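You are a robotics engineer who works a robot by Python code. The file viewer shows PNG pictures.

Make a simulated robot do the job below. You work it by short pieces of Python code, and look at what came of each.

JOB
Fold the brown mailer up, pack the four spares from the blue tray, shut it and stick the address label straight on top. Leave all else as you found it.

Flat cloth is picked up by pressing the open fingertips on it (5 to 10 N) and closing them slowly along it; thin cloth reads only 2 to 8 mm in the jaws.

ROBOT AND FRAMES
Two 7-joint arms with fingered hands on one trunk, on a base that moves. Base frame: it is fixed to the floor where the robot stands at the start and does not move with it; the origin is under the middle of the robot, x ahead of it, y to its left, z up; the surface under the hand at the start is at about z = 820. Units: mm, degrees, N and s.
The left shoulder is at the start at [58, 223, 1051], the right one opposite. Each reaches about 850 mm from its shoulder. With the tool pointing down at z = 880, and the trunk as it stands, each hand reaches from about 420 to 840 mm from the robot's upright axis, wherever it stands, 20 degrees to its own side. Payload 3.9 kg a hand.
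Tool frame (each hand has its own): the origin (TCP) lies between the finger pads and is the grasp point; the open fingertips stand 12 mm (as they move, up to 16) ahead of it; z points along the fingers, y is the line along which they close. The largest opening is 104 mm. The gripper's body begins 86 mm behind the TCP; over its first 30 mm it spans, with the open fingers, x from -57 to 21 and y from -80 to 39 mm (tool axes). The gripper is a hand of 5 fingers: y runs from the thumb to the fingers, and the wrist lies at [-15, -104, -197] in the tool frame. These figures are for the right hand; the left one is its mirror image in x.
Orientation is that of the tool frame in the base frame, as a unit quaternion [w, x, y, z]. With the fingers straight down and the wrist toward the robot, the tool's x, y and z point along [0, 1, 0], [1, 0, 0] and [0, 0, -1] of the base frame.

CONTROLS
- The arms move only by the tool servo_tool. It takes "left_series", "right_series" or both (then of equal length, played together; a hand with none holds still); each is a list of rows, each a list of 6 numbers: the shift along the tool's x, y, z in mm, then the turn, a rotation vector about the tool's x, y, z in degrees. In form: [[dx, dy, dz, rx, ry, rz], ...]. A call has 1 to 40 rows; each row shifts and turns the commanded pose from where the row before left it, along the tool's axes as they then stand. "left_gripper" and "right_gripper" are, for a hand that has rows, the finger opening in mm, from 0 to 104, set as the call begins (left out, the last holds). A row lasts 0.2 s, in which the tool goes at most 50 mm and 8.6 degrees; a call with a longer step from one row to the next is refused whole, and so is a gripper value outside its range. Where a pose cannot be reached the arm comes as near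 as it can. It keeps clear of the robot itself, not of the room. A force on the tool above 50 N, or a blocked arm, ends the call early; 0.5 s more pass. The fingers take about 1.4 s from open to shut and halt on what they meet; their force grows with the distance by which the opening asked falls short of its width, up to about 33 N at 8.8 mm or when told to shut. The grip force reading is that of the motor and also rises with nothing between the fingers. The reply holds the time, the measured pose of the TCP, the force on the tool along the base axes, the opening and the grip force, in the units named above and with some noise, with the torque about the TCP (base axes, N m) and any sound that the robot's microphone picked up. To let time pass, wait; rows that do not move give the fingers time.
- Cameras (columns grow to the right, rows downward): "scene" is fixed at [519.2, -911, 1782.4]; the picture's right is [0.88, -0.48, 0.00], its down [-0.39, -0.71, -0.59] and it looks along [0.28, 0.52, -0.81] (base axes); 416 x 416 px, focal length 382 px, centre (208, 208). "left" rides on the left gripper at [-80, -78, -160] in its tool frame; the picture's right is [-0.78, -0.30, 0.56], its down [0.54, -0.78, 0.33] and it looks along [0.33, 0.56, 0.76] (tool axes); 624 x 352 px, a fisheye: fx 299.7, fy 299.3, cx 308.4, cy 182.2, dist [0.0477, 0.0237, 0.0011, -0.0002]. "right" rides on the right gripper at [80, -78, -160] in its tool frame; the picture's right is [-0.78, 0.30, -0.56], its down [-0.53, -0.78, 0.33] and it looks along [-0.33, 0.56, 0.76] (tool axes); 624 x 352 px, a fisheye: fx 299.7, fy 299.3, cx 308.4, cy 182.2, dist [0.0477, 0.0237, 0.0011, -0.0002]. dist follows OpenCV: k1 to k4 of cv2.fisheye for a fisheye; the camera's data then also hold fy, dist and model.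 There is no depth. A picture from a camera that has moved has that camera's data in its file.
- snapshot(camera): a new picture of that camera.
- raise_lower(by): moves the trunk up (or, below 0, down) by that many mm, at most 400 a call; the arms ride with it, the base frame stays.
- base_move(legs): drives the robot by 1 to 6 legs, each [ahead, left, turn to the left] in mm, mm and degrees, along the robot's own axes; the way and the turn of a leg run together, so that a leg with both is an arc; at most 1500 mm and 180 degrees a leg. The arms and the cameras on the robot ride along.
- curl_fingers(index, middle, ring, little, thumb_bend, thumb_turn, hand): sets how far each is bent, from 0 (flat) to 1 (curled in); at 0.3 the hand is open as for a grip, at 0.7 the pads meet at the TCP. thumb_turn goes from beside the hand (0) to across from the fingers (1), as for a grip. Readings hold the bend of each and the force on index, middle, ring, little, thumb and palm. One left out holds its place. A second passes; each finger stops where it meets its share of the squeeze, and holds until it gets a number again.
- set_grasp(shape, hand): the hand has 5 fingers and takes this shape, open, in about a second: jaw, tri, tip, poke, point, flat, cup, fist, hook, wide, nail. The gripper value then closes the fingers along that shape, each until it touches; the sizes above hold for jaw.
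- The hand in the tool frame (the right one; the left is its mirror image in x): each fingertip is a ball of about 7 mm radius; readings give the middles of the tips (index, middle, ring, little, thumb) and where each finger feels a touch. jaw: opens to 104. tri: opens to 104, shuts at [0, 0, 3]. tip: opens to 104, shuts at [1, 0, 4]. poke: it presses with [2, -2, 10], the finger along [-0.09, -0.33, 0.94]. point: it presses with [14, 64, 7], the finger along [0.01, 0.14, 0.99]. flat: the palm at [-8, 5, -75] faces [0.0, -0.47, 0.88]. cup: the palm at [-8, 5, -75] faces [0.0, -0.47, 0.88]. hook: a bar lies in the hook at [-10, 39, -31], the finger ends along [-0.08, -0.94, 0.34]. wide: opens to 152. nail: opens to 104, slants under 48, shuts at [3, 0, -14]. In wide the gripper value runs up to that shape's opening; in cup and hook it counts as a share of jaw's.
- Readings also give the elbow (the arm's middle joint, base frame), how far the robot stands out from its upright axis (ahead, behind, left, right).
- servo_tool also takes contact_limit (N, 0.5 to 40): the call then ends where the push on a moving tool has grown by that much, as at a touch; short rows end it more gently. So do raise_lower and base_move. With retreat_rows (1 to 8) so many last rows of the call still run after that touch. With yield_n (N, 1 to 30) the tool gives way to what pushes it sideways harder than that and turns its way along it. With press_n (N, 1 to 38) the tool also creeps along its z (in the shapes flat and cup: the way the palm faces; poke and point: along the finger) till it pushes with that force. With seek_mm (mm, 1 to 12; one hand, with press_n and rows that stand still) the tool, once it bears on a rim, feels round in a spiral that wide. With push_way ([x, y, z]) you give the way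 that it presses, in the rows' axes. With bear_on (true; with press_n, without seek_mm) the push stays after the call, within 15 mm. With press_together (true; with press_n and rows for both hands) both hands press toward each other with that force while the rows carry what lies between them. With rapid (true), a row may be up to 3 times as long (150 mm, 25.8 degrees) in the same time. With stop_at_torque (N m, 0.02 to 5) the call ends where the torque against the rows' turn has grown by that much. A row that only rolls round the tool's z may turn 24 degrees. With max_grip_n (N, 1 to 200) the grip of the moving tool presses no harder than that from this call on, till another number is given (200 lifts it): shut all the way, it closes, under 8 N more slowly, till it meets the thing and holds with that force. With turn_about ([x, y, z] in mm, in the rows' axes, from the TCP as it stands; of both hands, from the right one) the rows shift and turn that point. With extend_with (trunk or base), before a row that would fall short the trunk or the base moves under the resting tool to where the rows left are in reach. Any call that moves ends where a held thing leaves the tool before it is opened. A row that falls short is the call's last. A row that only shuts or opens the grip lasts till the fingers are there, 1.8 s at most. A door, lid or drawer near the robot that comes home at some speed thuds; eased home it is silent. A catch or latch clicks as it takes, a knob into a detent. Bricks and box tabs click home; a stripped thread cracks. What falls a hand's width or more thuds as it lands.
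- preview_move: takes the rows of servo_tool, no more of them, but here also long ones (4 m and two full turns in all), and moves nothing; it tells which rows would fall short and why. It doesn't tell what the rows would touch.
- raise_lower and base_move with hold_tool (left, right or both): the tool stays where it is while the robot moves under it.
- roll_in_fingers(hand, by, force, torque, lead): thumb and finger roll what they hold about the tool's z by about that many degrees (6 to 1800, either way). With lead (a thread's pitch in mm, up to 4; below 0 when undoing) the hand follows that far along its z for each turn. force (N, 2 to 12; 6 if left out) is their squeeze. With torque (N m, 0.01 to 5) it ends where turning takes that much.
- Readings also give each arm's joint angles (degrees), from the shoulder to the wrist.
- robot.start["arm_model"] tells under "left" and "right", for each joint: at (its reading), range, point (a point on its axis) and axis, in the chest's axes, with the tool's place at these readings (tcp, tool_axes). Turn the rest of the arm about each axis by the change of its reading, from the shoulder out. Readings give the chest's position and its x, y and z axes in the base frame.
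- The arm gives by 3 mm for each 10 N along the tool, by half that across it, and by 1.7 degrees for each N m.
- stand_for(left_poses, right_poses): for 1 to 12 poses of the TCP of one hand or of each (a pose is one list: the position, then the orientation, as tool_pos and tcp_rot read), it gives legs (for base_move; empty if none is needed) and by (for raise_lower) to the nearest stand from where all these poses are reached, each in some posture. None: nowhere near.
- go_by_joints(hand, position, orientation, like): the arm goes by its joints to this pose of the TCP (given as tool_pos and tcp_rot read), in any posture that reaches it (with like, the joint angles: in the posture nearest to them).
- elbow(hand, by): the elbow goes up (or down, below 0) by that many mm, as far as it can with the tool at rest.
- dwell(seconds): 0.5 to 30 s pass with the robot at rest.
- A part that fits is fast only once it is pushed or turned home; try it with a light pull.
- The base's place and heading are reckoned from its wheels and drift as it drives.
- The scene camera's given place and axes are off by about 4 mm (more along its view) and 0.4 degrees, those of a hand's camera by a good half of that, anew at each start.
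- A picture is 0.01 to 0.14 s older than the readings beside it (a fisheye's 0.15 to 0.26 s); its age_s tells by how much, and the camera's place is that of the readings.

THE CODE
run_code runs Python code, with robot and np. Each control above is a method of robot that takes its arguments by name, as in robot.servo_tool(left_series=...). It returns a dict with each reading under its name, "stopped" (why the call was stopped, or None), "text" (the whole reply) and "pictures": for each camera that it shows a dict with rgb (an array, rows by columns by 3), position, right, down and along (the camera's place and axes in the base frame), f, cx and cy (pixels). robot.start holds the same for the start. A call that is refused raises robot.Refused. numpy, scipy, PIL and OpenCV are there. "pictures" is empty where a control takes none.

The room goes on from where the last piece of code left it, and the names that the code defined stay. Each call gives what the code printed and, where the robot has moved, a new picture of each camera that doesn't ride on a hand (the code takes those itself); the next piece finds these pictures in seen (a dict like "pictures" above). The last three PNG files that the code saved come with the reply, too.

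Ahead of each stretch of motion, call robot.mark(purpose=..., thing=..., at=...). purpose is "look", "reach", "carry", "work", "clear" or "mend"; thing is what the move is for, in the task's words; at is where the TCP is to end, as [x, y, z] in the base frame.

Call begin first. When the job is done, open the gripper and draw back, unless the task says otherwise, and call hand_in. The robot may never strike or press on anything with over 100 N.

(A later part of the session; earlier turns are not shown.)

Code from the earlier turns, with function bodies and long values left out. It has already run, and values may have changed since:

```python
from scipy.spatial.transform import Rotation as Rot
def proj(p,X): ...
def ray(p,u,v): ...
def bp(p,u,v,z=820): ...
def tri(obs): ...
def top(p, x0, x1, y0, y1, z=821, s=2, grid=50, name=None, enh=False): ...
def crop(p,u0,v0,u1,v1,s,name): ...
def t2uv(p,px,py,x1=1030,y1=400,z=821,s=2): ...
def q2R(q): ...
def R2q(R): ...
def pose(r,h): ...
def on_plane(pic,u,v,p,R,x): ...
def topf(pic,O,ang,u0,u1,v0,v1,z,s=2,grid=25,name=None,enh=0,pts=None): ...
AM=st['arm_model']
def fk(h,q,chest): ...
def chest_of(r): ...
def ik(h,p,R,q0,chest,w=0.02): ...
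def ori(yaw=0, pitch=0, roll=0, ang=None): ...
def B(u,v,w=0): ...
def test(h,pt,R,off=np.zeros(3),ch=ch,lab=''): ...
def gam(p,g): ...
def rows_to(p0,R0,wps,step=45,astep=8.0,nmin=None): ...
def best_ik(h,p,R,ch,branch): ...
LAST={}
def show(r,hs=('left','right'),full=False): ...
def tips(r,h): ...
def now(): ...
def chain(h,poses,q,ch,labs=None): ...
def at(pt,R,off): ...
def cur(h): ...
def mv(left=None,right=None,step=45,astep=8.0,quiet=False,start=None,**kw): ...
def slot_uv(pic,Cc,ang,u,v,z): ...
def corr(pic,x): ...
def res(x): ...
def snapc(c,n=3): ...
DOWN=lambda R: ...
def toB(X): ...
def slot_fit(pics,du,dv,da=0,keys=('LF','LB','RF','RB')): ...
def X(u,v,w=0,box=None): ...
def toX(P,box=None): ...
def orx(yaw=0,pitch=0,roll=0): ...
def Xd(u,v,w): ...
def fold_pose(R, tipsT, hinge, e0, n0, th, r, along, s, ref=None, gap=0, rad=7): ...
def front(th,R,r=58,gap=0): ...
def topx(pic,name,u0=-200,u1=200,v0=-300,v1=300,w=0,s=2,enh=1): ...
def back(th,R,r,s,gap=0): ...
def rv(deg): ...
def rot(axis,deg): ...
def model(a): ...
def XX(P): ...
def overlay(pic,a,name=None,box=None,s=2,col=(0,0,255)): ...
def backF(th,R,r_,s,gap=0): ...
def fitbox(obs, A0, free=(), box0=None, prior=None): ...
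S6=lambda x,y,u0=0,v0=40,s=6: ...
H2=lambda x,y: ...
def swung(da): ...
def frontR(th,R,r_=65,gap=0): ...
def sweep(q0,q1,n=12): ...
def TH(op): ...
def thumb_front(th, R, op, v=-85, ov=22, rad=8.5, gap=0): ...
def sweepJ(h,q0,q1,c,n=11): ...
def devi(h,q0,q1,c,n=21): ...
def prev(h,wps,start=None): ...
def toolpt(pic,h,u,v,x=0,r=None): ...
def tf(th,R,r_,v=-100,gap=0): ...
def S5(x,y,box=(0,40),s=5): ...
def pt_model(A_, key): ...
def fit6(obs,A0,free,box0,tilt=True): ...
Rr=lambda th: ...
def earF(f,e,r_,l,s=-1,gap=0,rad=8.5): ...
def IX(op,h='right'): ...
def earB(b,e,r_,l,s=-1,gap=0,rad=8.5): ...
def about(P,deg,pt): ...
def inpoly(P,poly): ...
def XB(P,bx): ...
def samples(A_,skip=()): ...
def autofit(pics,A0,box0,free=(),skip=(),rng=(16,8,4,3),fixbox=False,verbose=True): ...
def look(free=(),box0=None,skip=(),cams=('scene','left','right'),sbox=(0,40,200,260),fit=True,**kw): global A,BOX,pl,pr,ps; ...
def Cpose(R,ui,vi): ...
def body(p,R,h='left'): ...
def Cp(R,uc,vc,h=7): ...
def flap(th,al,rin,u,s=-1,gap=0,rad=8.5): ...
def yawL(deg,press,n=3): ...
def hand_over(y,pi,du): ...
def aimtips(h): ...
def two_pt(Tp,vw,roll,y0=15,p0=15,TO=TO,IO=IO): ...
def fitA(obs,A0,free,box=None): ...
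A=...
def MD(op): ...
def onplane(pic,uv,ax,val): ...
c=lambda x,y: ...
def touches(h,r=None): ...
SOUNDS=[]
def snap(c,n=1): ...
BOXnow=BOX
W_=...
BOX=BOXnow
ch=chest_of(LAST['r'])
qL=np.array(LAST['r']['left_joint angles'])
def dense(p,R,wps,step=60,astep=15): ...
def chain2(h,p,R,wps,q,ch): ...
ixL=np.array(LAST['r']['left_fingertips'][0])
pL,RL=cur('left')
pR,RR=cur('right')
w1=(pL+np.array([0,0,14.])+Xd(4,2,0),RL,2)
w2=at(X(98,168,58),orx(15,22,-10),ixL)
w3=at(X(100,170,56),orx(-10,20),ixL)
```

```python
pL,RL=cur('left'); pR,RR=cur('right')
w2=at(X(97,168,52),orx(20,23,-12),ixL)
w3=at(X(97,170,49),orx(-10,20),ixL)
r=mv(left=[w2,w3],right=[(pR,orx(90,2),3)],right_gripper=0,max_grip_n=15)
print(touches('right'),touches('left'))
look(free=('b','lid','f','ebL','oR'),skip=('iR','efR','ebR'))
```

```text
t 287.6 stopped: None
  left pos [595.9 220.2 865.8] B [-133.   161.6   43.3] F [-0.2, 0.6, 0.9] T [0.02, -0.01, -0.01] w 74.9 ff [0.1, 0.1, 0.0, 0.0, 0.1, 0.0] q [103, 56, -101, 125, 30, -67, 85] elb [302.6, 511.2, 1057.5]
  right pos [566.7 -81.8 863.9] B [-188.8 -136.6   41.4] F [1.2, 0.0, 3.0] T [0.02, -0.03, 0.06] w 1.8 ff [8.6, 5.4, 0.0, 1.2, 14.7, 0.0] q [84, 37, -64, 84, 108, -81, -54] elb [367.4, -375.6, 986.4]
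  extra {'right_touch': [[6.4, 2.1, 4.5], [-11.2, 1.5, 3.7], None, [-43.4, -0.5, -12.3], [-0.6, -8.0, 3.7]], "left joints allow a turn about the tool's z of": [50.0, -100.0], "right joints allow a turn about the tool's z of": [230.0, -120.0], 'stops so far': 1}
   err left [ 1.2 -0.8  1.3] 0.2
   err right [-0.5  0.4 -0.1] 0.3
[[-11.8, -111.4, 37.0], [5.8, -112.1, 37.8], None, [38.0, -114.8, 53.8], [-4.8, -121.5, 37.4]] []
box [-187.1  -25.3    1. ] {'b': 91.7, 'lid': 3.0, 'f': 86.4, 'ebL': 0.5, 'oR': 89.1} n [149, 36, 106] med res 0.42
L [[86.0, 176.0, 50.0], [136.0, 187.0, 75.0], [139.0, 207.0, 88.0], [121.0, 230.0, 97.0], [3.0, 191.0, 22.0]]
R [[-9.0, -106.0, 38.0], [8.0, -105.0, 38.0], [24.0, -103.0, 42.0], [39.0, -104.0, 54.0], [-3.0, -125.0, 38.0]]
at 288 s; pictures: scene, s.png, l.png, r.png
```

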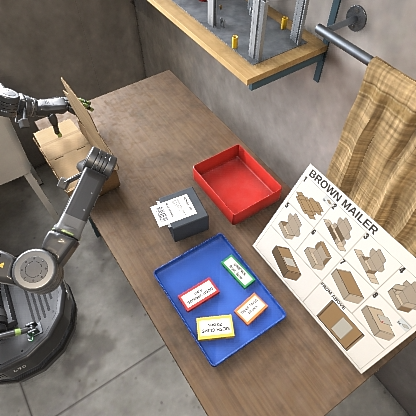

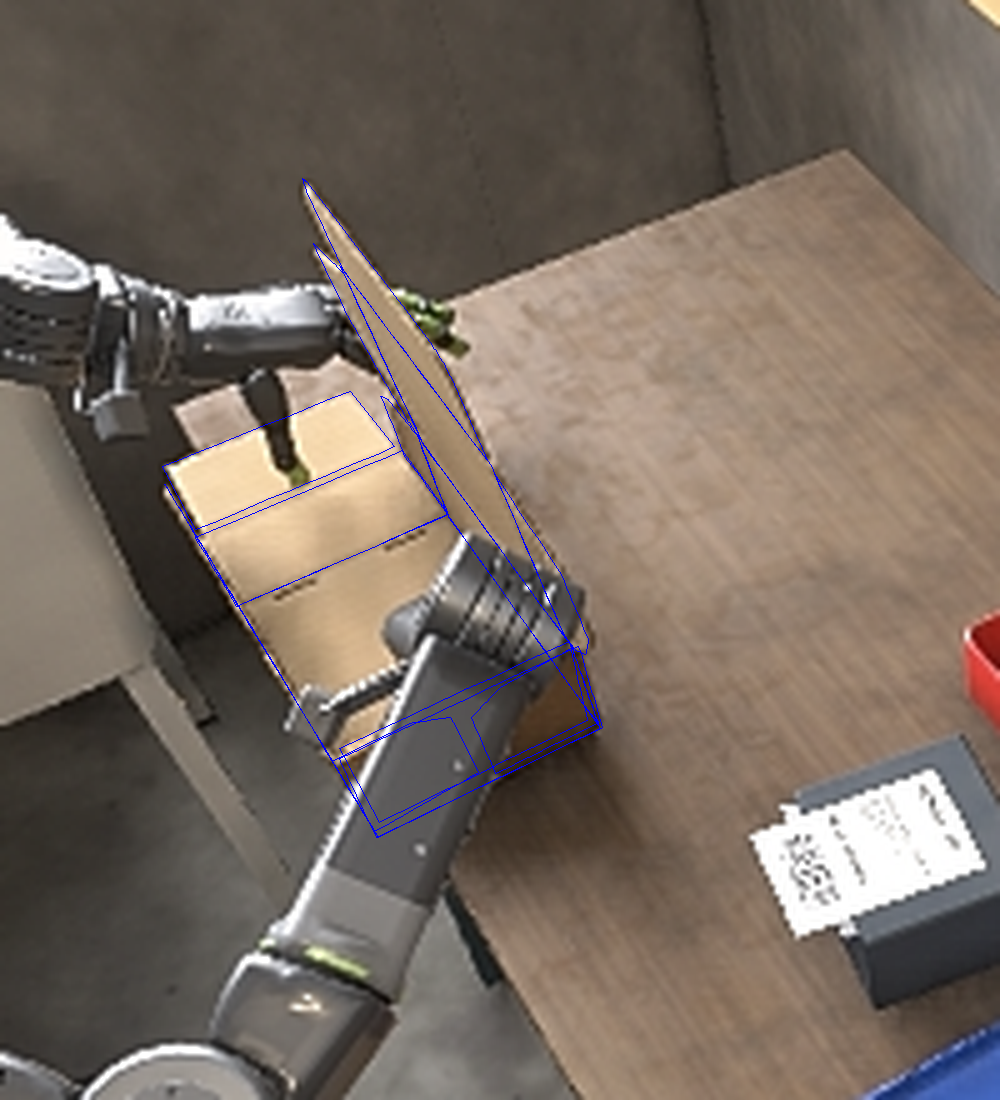

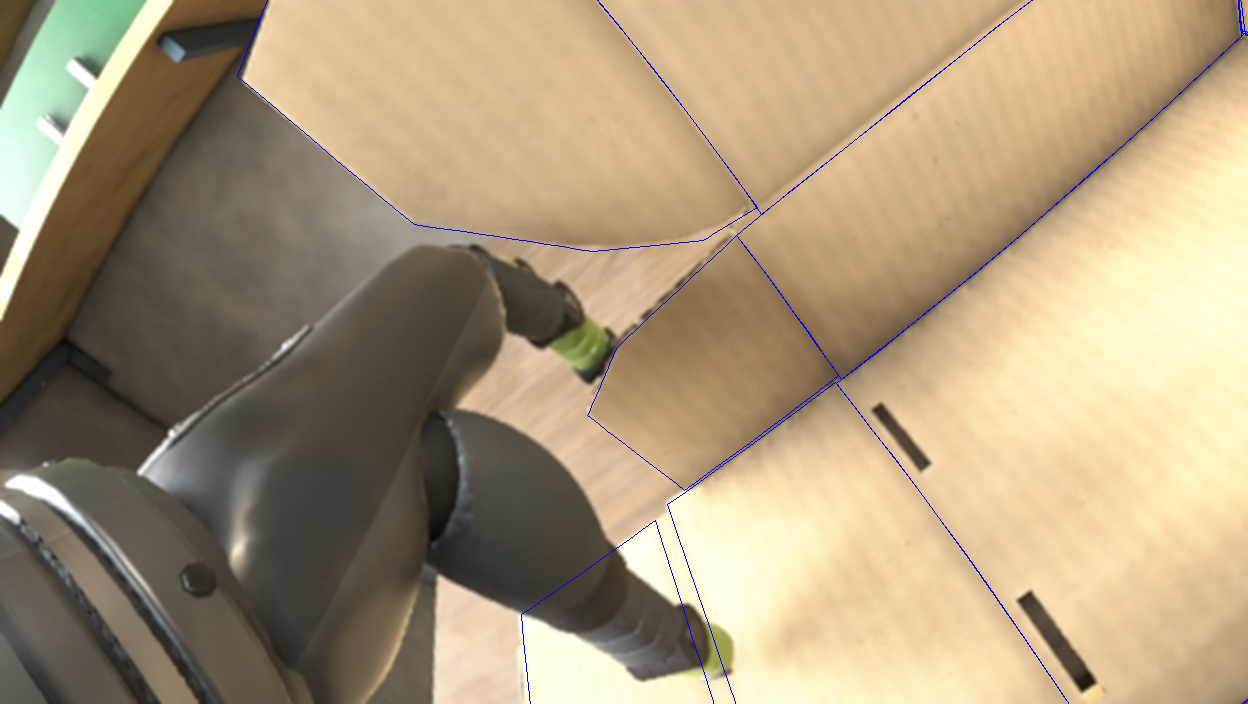

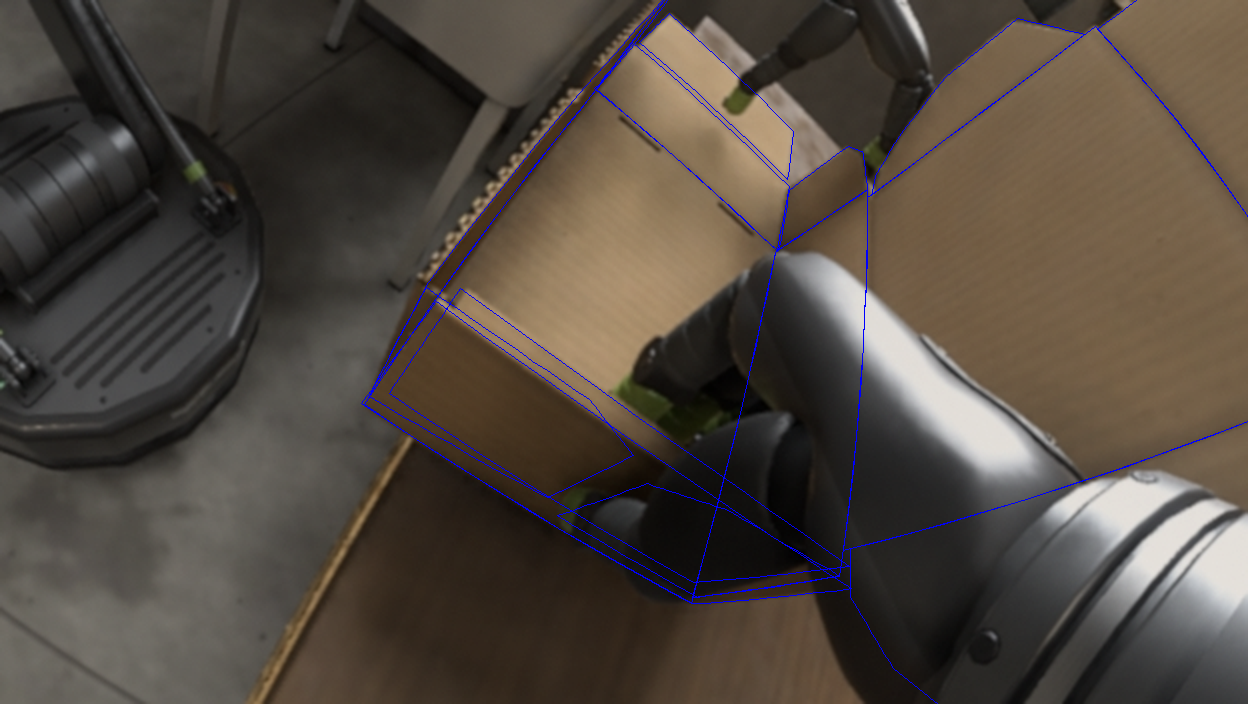

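```python
pR,RR=cur('right')
robot.mark(purpose='carry',thing='mailer, along the table edge away from the tub',at=(pR+[0,-100,0]).round().tolist())
r=show(robot.base_move(legs=[[0,-100,0]]))
print(r['robot x, y, heading'])
if not r['stopped']:
    r=show(robot.base_move(legs=[[-50,0,0]],hold_tool='both')); print(r['robot x, y, heading'])
d=toB(cur('right')[0])-toB(pR)
BOX=(BOX[0]+d[0],BOX[1]+d[1],BOX[2]); print(BOX)
look(free=('b','lid','f','ebL'),skip=('iR','efR','ebR'),cams=('left','right'),sbox=(0,60,200,280))
```

```text
t 289.2 stopped: None
  left pos [595.2 120.7 865. ] B [-142.5   62.6   42.5] F [-0.3, -0.3, 0.1] T [0.0, 0.01, -0.03] w 75.0 ff [0.0, 0.0, 0.0, 0.1, 0.0, 0.0] q [103, 55, -101, 125, 30, -67, 85] elb [303.8, 412.2, 1058.8]
  right pos [ 566.1 -182.6  863.9] B [-198.3 -237.    41.4] F [-0.7, 0.2, 0.9] T [-0.01, 0.0, 0.04] w 1.9 ff [8.3, 5.1, 0.2, 1.0, 14.3, 0.1] q [84, 37, -64, 84, 108, -81, -54] elb [365.4, -473.7, 987.1]
  extra {'right_touch': [[5.9, 2.4, 3.5], [-10.7, 1.3, 4.5], None, [-42.3, -0.3, -10.9], [-1.2, -7.7, 3.1]], 'stops so far': 1}
[42.6, -68.3, -0.3]
t 290.9 stopped: None
  left pos [595.5 121.8 864.9] B [-142.1   63.6   42.4] F [0.6, 0.2, 0.0] T [0.01, -0.02, 0.01] w 75.0 ff [0.0, 0.1, 0.1, 0.0, 0.1, 0.1] q [102, 51, -100, 114, 32, -62, 80] elb [273.0, 396.0, 1056.3]
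  right pos [ 567.8 -180.4  863.1] B [-196.4 -234.9   40.6] F [-0.3, 0.5, 1.5] T [-0.02, 0.01, 0.08] w 2.2 ff [8.2, 5.0, 0.3, 1.1, 14.5, 0.0] q [87, 30, -64, 69, 107, -85, -62] elb [340.6, -437.8, 997.3]
  extra {'right_touch': [[4.4, 1.1, 4.1], [-10.9, 0.9, 3.7], None, [-43.2, 1.0, -12.0], [-1.6, -7.3, 2.9]], 'stops so far': 1}
[-2.9, -69.8, 0.2]
(np.float64(-194.69671792384847), np.float64(-123.58828648536029), 0.9777012262686757)
box [-192.3 -123.5    0.9] {'b': 90.7, 'lid': 4.5, 'f': 86.6, 'ebL': 0.9} n [36, 109] med res 0.28
L [[82.0, 176.0, 49.0], [131.0, 188.0, 74.0], [135.0, 208.0, 87.0], [117.0, 231.0, 96.0], [-1.0, 191.0, 22.0]]
R [[-11.0, -106.0, 37.0], [5.0, -105.0, 37.0], [22.0, -103.0, 41.0], [37.0, -104.0, 53.0], [-4.0, -124.0, 38.0]]
at 291 s; pictures: scene, s.png, l.png, r.png
```

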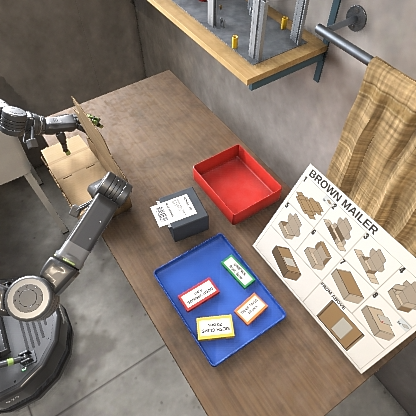

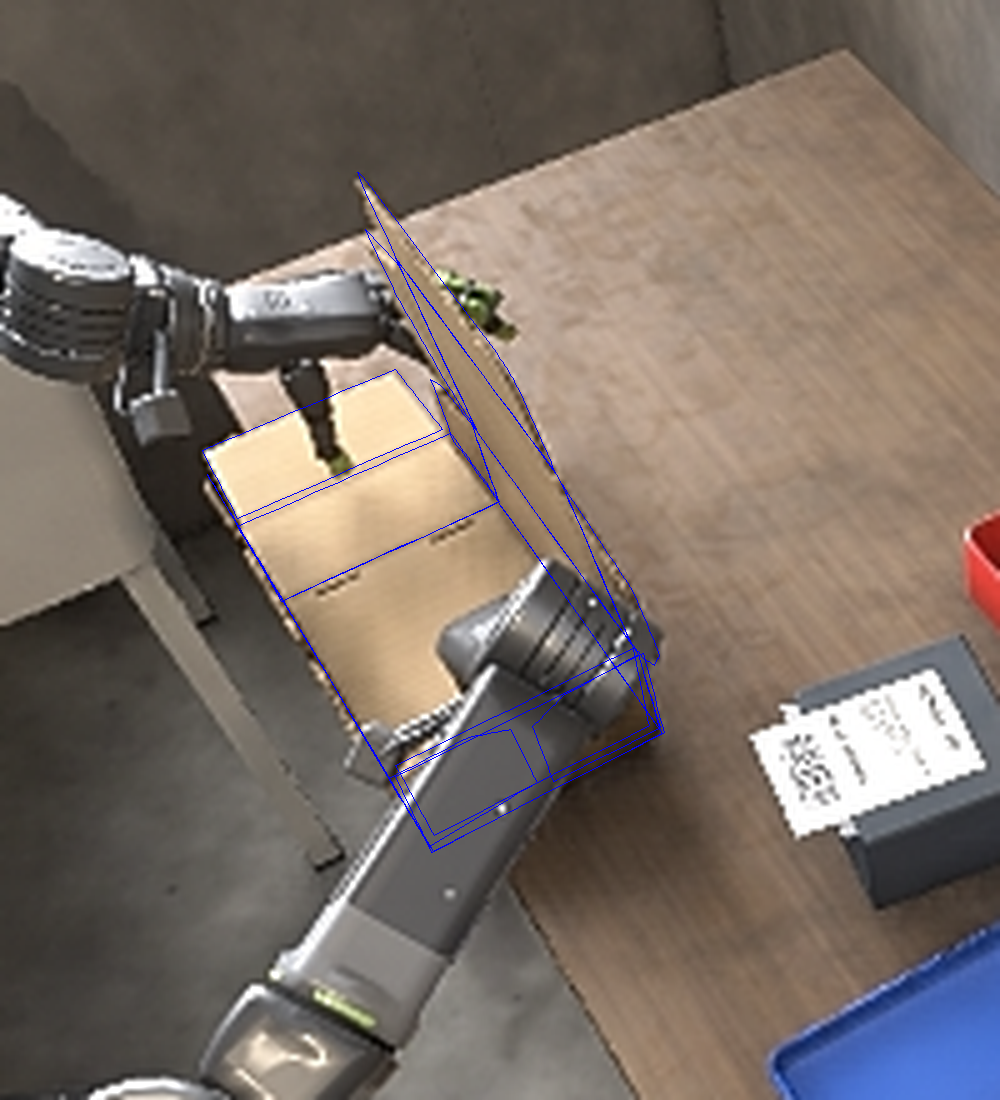

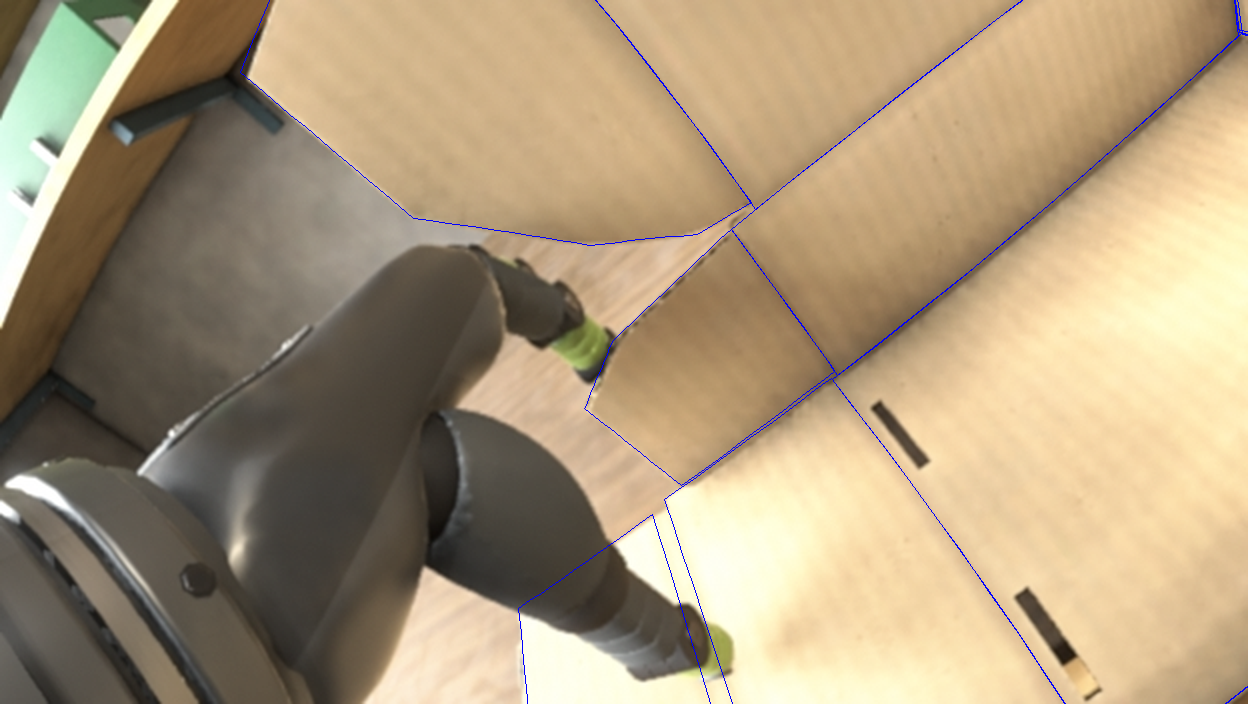

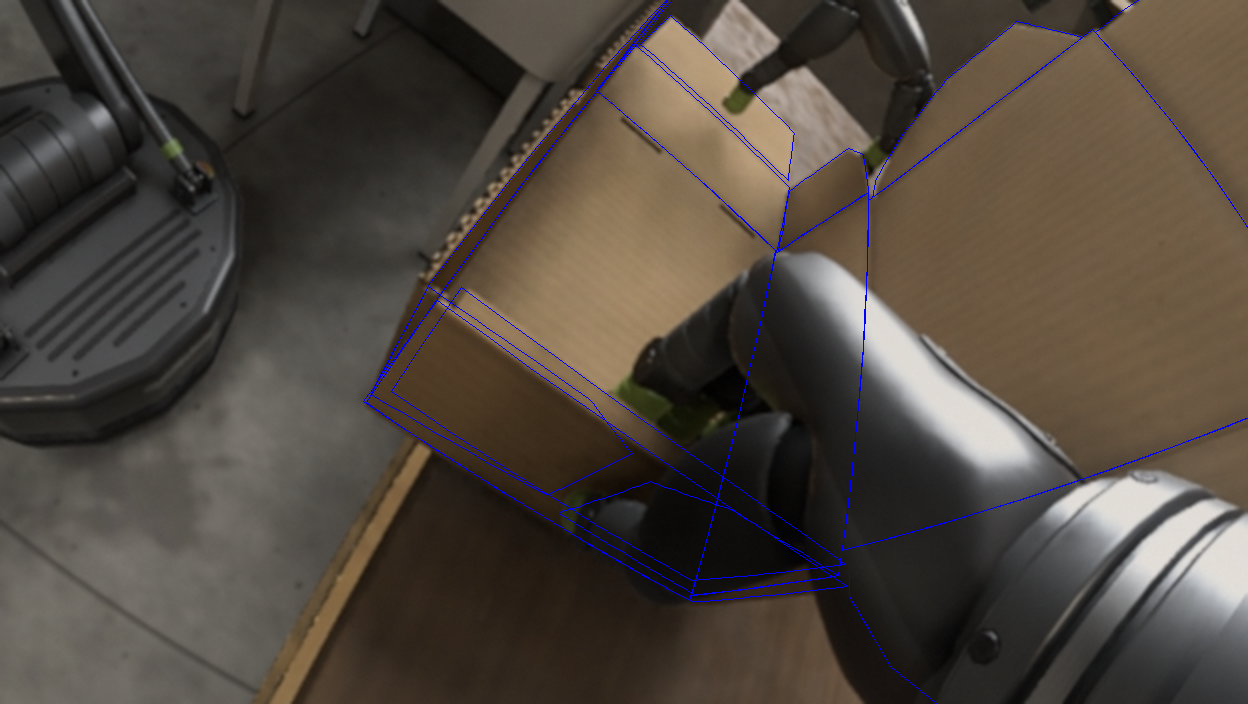

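```python
pR,RR=cur('right'); b=toX(pR)
Rh=orx(70,1.5)
WR=[(pR,RR,2),(X(b[0]-2,b[1]+2,98),orx(86,2),2),(X(-9,-60,102),orx(74,1.5),2),(X(-10,-48,70),Rh,1),(X(-10,-48,14),Rh,3)]
WL=[(cur('left')[0]+Xd(11,-1,-3),cur('left')[1],2),at(X(*earB(90,0,33,57,1,5)),orx(-12,20),IX(38,'left'))+(5,)]
prev('right',WR)
robot.mark(purpose='reach',thing='mailer base (hold) and left back ear',at=WR[-1][0].round().tolist())
r=mv(left=WL,right=WR,right_gripper=56,left_gripper=38,max_grip_n=200)
print(touches('right'),touches('left'))
print('L',toX(tips(LAST['r'],'left')).round().tolist()); print('R',toX(tips(LAST['r'],'right')).round().tolist())
```

```text
every row is in reach
right fingertips at the last pose, as now bent (base frame): [[552.0, -111.0, 834.0], [568.0, -115.0, 834.0], [584.0, -119.0, 839.0], [598.0, -124.0, 850.0], [553.0, -131.0, 836.0]]
t 293.9 stopped: None
  left pos [610.7 121.7 848.7] B [-127.    62.2   26.2] F [0.4, 0.2, -0.2] T [-0.01, -0.04, 0.0] w 36.4 ff [0.1, 0.0, 0.1, 0.0, 0.0, 0.1] q [100, 51, -100, 110, 31, -54, 76] elb [270.3, 396.3, 1050.7]
  right pos [ 556.3 -118.7  838.1] B [-202.4 -172.5   15.6] F [1.1, -0.5, 1.2] T [-0.03, -0.02, 0.0] w 56.0 ff [0.0, 0.0, 0.1, 0.0, 0.0, 0.0] q [84, 30, -68, 84, 92, -67, -28] elb [333.7, -441.2, 978.5]
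  extra {"left joints allow a turn about the tool's z of": [30.0, -130.0], "right joints allow a turn about the tool's z of": [210.0, -90.0], 'stops so far': 1}
   err left [ 1.8  0.6 -0.4] 0.1
   err right [-0.8 -0.8  1.6] 0.2
[] []
L [[92.0, 173.0, 32.0], [96.0, 190.0, 32.0], [99.0, 206.0, 35.0], [99.0, 223.0, 47.0], [45.0, 190.0, 14.0]]
R [[-4.0, -14.0, 12.0], [12.0, -20.0, 12.0], [27.0, -26.0, 17.0], [42.0, -28.0, 28.0], [-23.0, -82.0, 12.0]]
at 294 s; pictures: scene
```

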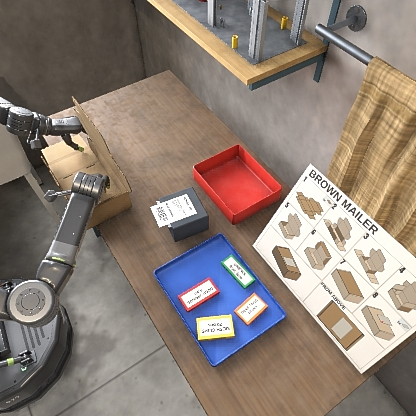

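```python
robot.mark(purpose='work',thing='hold the mailer base down',at=X(-10,-48,10).round().tolist())
r=show(robot.servo_tool(right_series=[[0,0,2,0,0,0],[0,0,2,0,0,0]]+[[0.]*6]*5,press_n=20,bear_on=True),['right'])
print(touches('right'))
look(free=('b','lid','f','ebL'),skip=('iR','efR','ebR'),cams=('left','right'),sbox=(0,60,200,280))
```

```text
t 295.6 stopped: None
  right pos [ 556.6 -117.3  834.9] B [-202.  -171.1   12.4] F [-0.7, -0.3, 20.2] T [-0.79, 0.27, -0.02] w 57.7 ff [0.0, 0.0, 0.1, 0.0, 19.7, 0.1] q [84, 30, -69, 84, 91, -67, -28] elb [335.2, -440.0, 976.0]
  extra {'left_mean force': [0.02, -0.14, 0.05], 'right_mean force': [-0.57, 0.04, 20.66], 'right_still pressing with': 20, 'right_touch': [None, None, None, None, [4.5, -40.8, 12.1]], "right joints allow a turn about the tool's z of": [210.0, -90.0], 'stops so far': 1}
[None, None, None, None, [-28.6, -84.1, -0.2]]
box [-195.2 -122.6    0.3] {'b': 90.5, 'lid': 4.1, 'f': 85.8, 'ebL': 0.2} n [37, 48] med res 0.36
L [[92.0, 172.0, 31.0], [96.0, 189.0, 32.0], [99.0, 205.0, 35.0], [98.0, 222.0, 46.0], [45.0, 188.0, 14.0]]
R [[-0.0, -14.0, 8.0], [16.0, -19.0, 9.0], [31.0, -25.0, 13.0], [46.0, -27.0, 25.0], [-20.0, -83.0, 9.0]]
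at 296 s; pictures: scene, s.png, l.png, r.png
```

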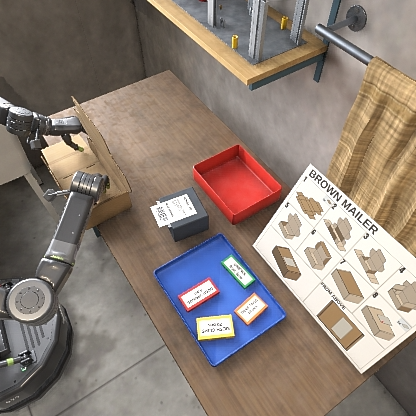

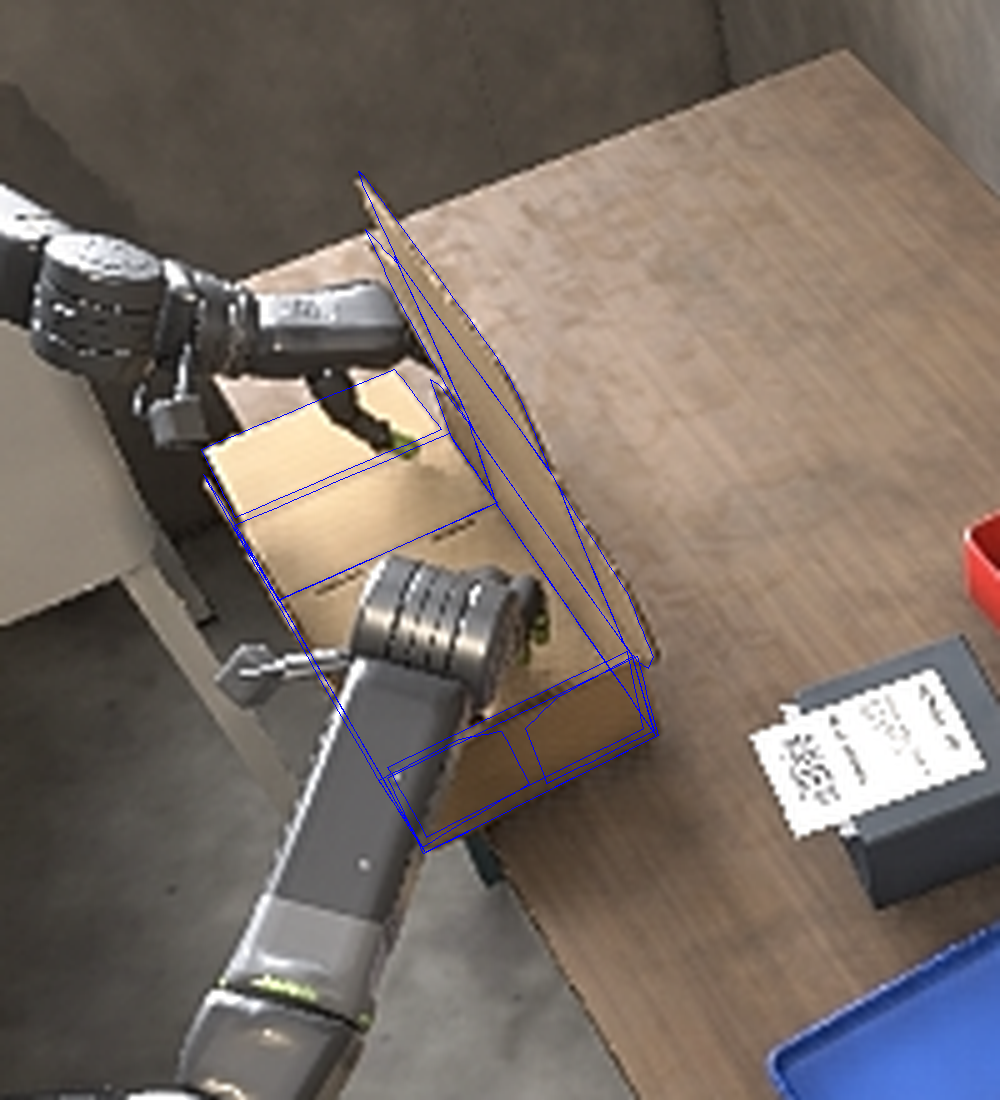

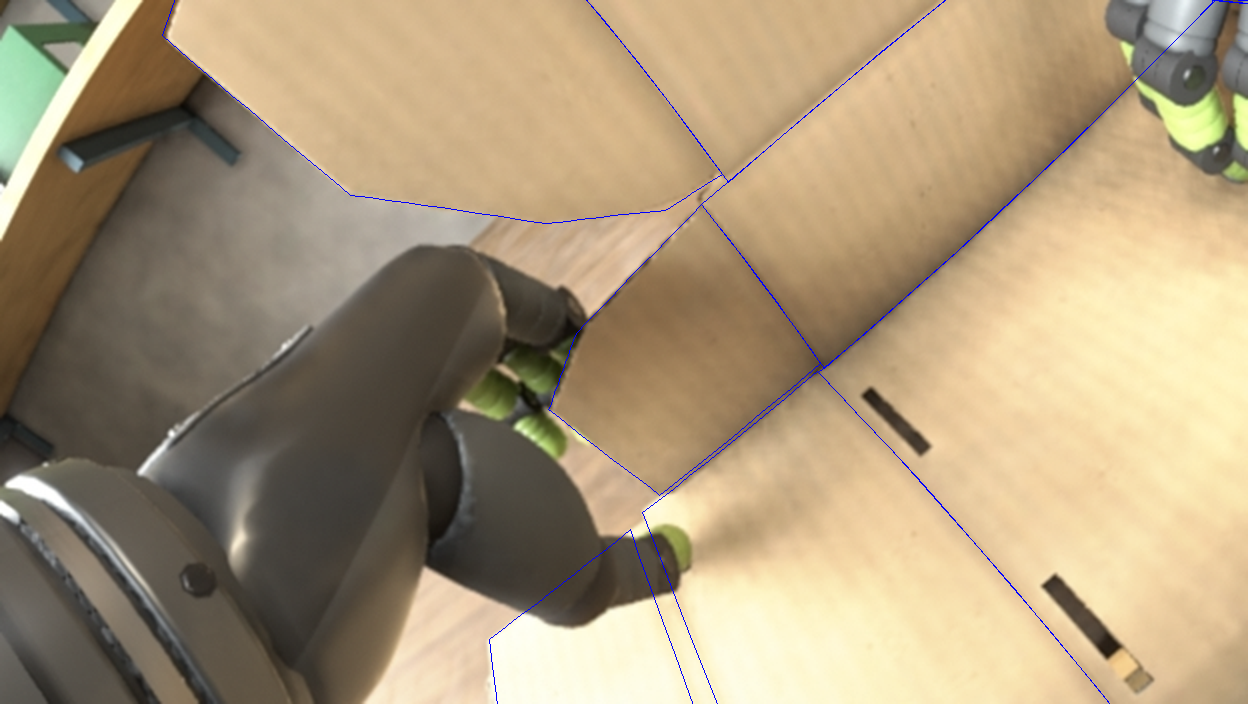

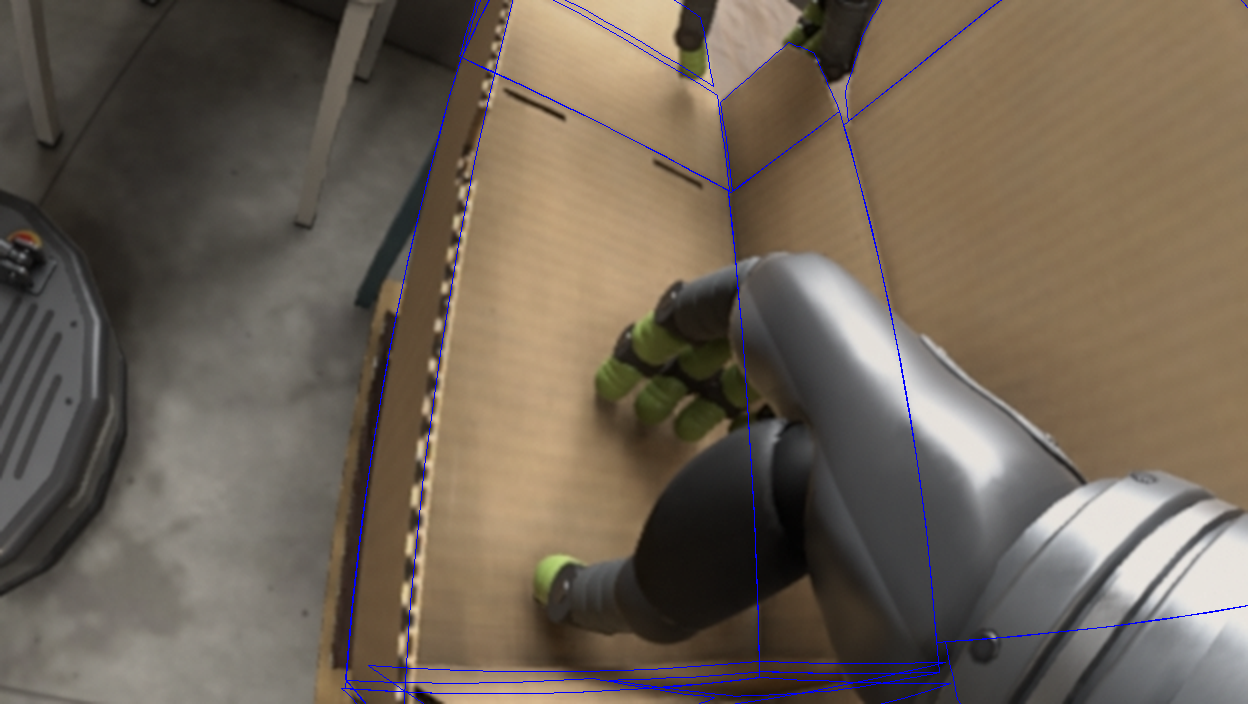

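```python
r=show(robot.servo_tool(right_series=[[0,0,0,1.1,0,0]]*4+[[0.]*6]*3,press_n=22,bear_on=True,turn_about=[4.5,-40.8,12.1]),['right'])
print(touches('right'))
```

```text
t 297.6 stopped: None
  right pos [ 555.8 -115.2  835.2] B [-202.6 -168.9   12.7] F [-2.5, -2.5, 23.0] T [0.74, -0.1, 0.09] w 54.7 ff [16.1, 7.4, 0.0, 0.1, 0.0, 0.0] q [84, 29, -69, 83, 91, -68, -28] elb [339.7, -434.1, 980.8]
  extra {'left_mean force': [-0.07, -0.05, -0.05], 'right_mean force': [-1.96, -1.52, 22.53], 'right_still pressing with': 22, 'right_touch': [[10.1, 36.5, 11.3], [-8.3, 32.5, 11.7], None, None, None], "right joints allow a turn about the tool's z of": [200.0, -80.0], 'stops so far': 1}
[[-4.9, -8.7, 0.8], [11.1, -18.6, 0.6], None, None, None]
at 298 s; pictures: scene
```

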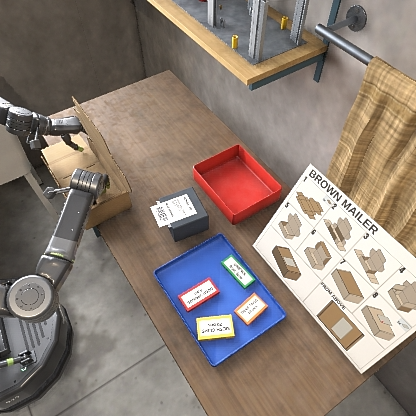

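```python
es=[0,12,25,40,55,70,85,100,115,128]
WL=[at(X(*earB(90,e,32,56,1,1)),orx(-12-28*e/128,20),IX(38,'left'))+(2 if e in(12,25) else 1,) for e in es]
WL.append(WL[-1])
robot.mark(purpose='work',thing='left back ear of the mailer',at=WL[-1][0].round().tolist())
r=mv(left=WL)
print(touches('left'),touches('right'))
A['ebL']=128
look(free=('b','lid','f','ebL'),skip=('iR','efR','ebR'),cams=('left','right'),sbox=(0,60,200,280))
```

```text
t 301.1 stopped: None
  left pos [558.5  42.9 847.8] B [-185.9  -11.7   25.3] F [-0.1, 1.6, 0.2] T [-0.07, -0.04, 0.0] w 36.7 ff [0.0, 1.2, 0.0, 0.0, 0.0, 0.0] q [103, 51, -104, 113, 42, -32, 56] elb [267.6, 396.8, 1058.5]
  extra {'left_touch': [None, [10.7, 58.3, -28.7], None, None, None], 'right_still pressing with': 22, 'right_touch': [[10.0, 36.9, 12.0], [-7.3, 34.8, 11.8], None, None, None], "left joints allow a turn about the tool's z of": [10.0, -140.0], 'stops so far': 1}
   err left [-0.9  0.5 -0.3] 0.5
[None, [51.1, 90.4, 72.4], None, None, None] [[-4.4, -10.4, 0.8], [11.2, -18.1, 1.2], None, None, None]
box [-193.2 -123.2    0.7] {'b': 89.5, 'lid': 8.5, 'f': 84.6, 'ebL': 133.7} n [50, 44] med res 0.31
L [[24.0, 90.0, 30.0], [35.0, 103.0, 31.0], [46.0, 116.0, 35.0], [54.0, 131.0, 46.0], [-9.0, 127.0, 13.0]]
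R [[-4.0, -13.0, 10.0], [13.0, -18.0, 10.0], [29.0, -25.0, 13.0], [43.0, -26.0, 25.0], [-21.0, -82.0, 11.0]]
at 301 s; pictures: scene, s.png, l.png, r.png
```

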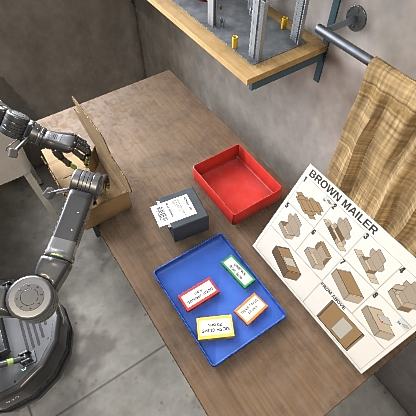

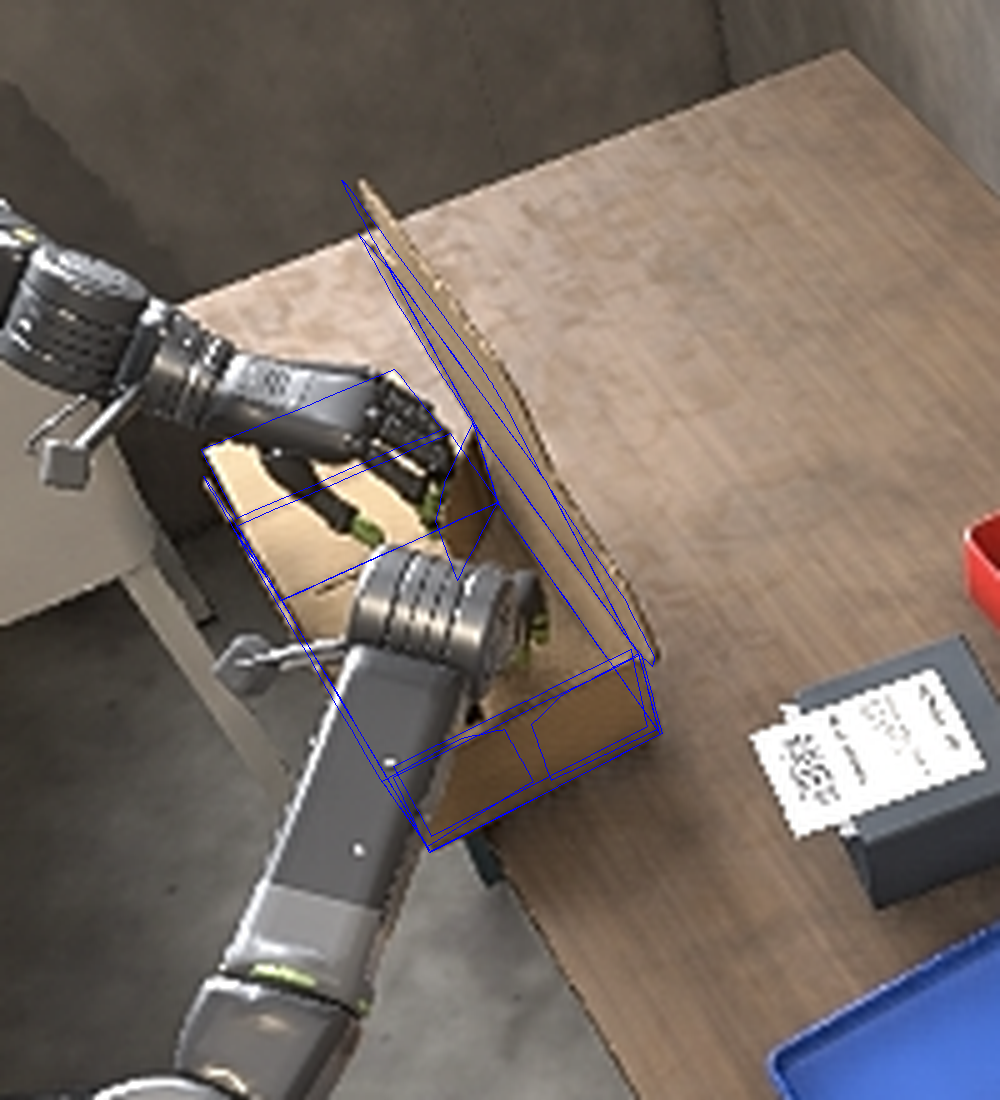

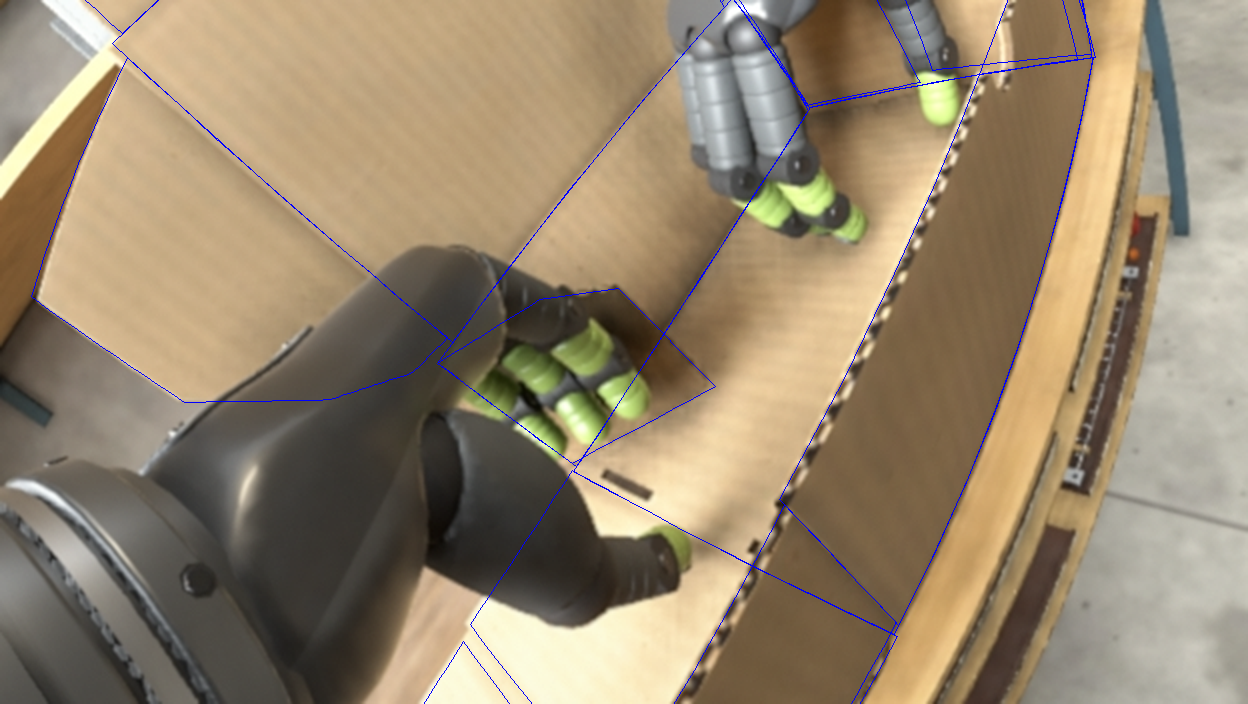

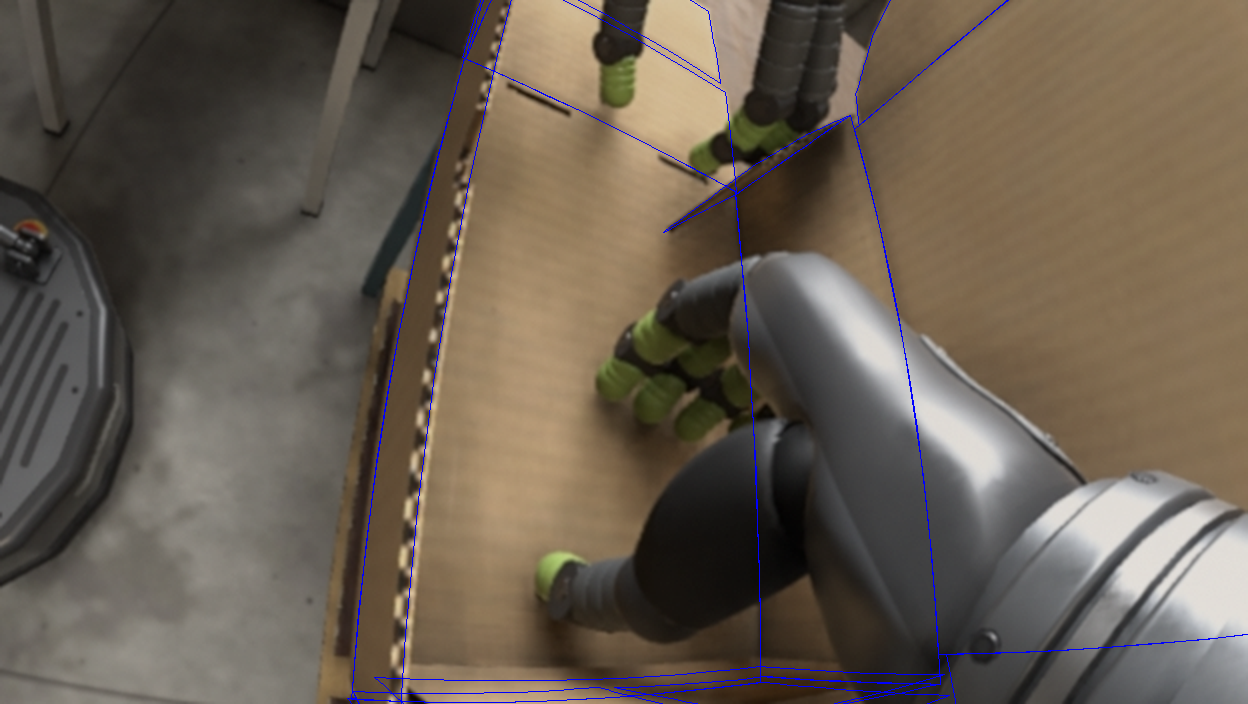

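```python
A['lid']=4.5
op=44; T_=TH(op)
th0=toX(tips(LAST['r'],'left'))[4]
W1=[at(X(-22,146,60),orx(-36,22),T_)+(2,),at(X(-50,165,92),orx(-28,26),T_),at(X(-98,174,90),orx(-20,30),T_),at(X(*earF(85,0,40,56,1,8)),orx(-18,30),T_)+(3,)]
es=[0,12,25,40,55,70,85,100,115,130]
W2=[at(X(*earF(88,e,40,56,1,0.5)),orx(-18-36*e/130,30),T_)+(2 if e in(12,25) else 1,) for e in es]; W2.append(W2[-1])
prev('left',W1+W2)
chain2('left',*cur('left'),W1+W2[-1:],np.array(LAST['r']['left_joint angles']),chest_of(LAST['r']))
robot.mark(purpose='reach',thing='left front ear of the mailer',at=W1[-1][0].round().tolist())
r=mv(left=W1,left_gripper=op)
print(touches('left'),touches('right'))
A['ebL']=68
look(free=('b','f','ebL','efL'),skip=('iR','efR','ebR'),cams=('left','right'),sbox=(0,60,200,280))
```

```text
every row is in reach
left fingertips at the last pose, as now bent (base frame): [[551.0, -28.0, 890.0], [563.0, -15.0, 890.0], [576.0, -4.0, 893.0], [585.0, 10.0, 904.0], [526.0, 12.0, 864.0]]
0 [548.  61. 896.] [ 107   56 -102  118   45  -38   57] 0.0 0.0 elb [ 247.  414. 1077.] wr [ 408.  159. 1039.]
1 [519.  80. 929.] [108  61 -99 129  37 -49  69] 0.0 0.0 elb [ 220.  432. 1077.] wr [ 357.  162. 1061.]
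2 [470.  88. 929.] [105  64 -97 142  24 -65  82] 0.0 0.0 elb [ 208.  440. 1066.] wr [ 291.  149. 1048.]
3 [472.  88. 876.] [  96   62 -101  141   10  -67   88] 0.0 0.0 elb [ 219.  434. 1039.] wr [290. 142. 995.]
4 [539.  -4. 880.] [ 111   50 -115  113   26  -14   69] 0.0 0.0 elb [ 271.  392. 1089.] wr [424. 147. 998.]
t 303.5 stopped: None
  left pos [472.7  87.9 877. ] B [-267.4   40.7   54.5] F [0.2, -0.3, -0.9] T [-0.01, -0.02, -0.01] w 42.8 ff [0.0, 0.1, 0.0, 0.1, 0.1, 0.1] q [98, 62, -103, 141, 11, -66, 89] elb [221.5, 431.8, 1043.3]
  extra {'right_still pressing with': 22, 'right_touch': [[9.9, 38.7, 11.0], [-8.4, 34.6, 12.5], None, None, None], "left joints allow a turn about the tool's z of": [60.0, -80.0], 'stops so far': 1}
   err left [1.1 0.2 0.6] 0.3
[] [[-4.8, -6.6, 1.2], [11.0, -16.8, -0.1], None, None, None]
box [-192.1 -125.7    2.1] {'b': 95.6, 'f': 81.9, 'ebL': 67.3, 'efL': -4.2} n [72, 32] med res 0.63
L [[-45.0, 154.0, 66.0], [-40.0, 170.0, 65.0], [-35.0, 186.0, 69.0], [-34.0, 204.0, 80.0], [-92.0, 177.0, 36.0]]
R [[-3.0, -7.0, 9.0], [12.0, -15.0, 9.0], [28.0, -21.0, 13.0], [43.0, -23.0, 24.0], [-23.0, -77.0, 10.0]]
at 304 s; pictures: scene, s.png, l.png, r.png
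```

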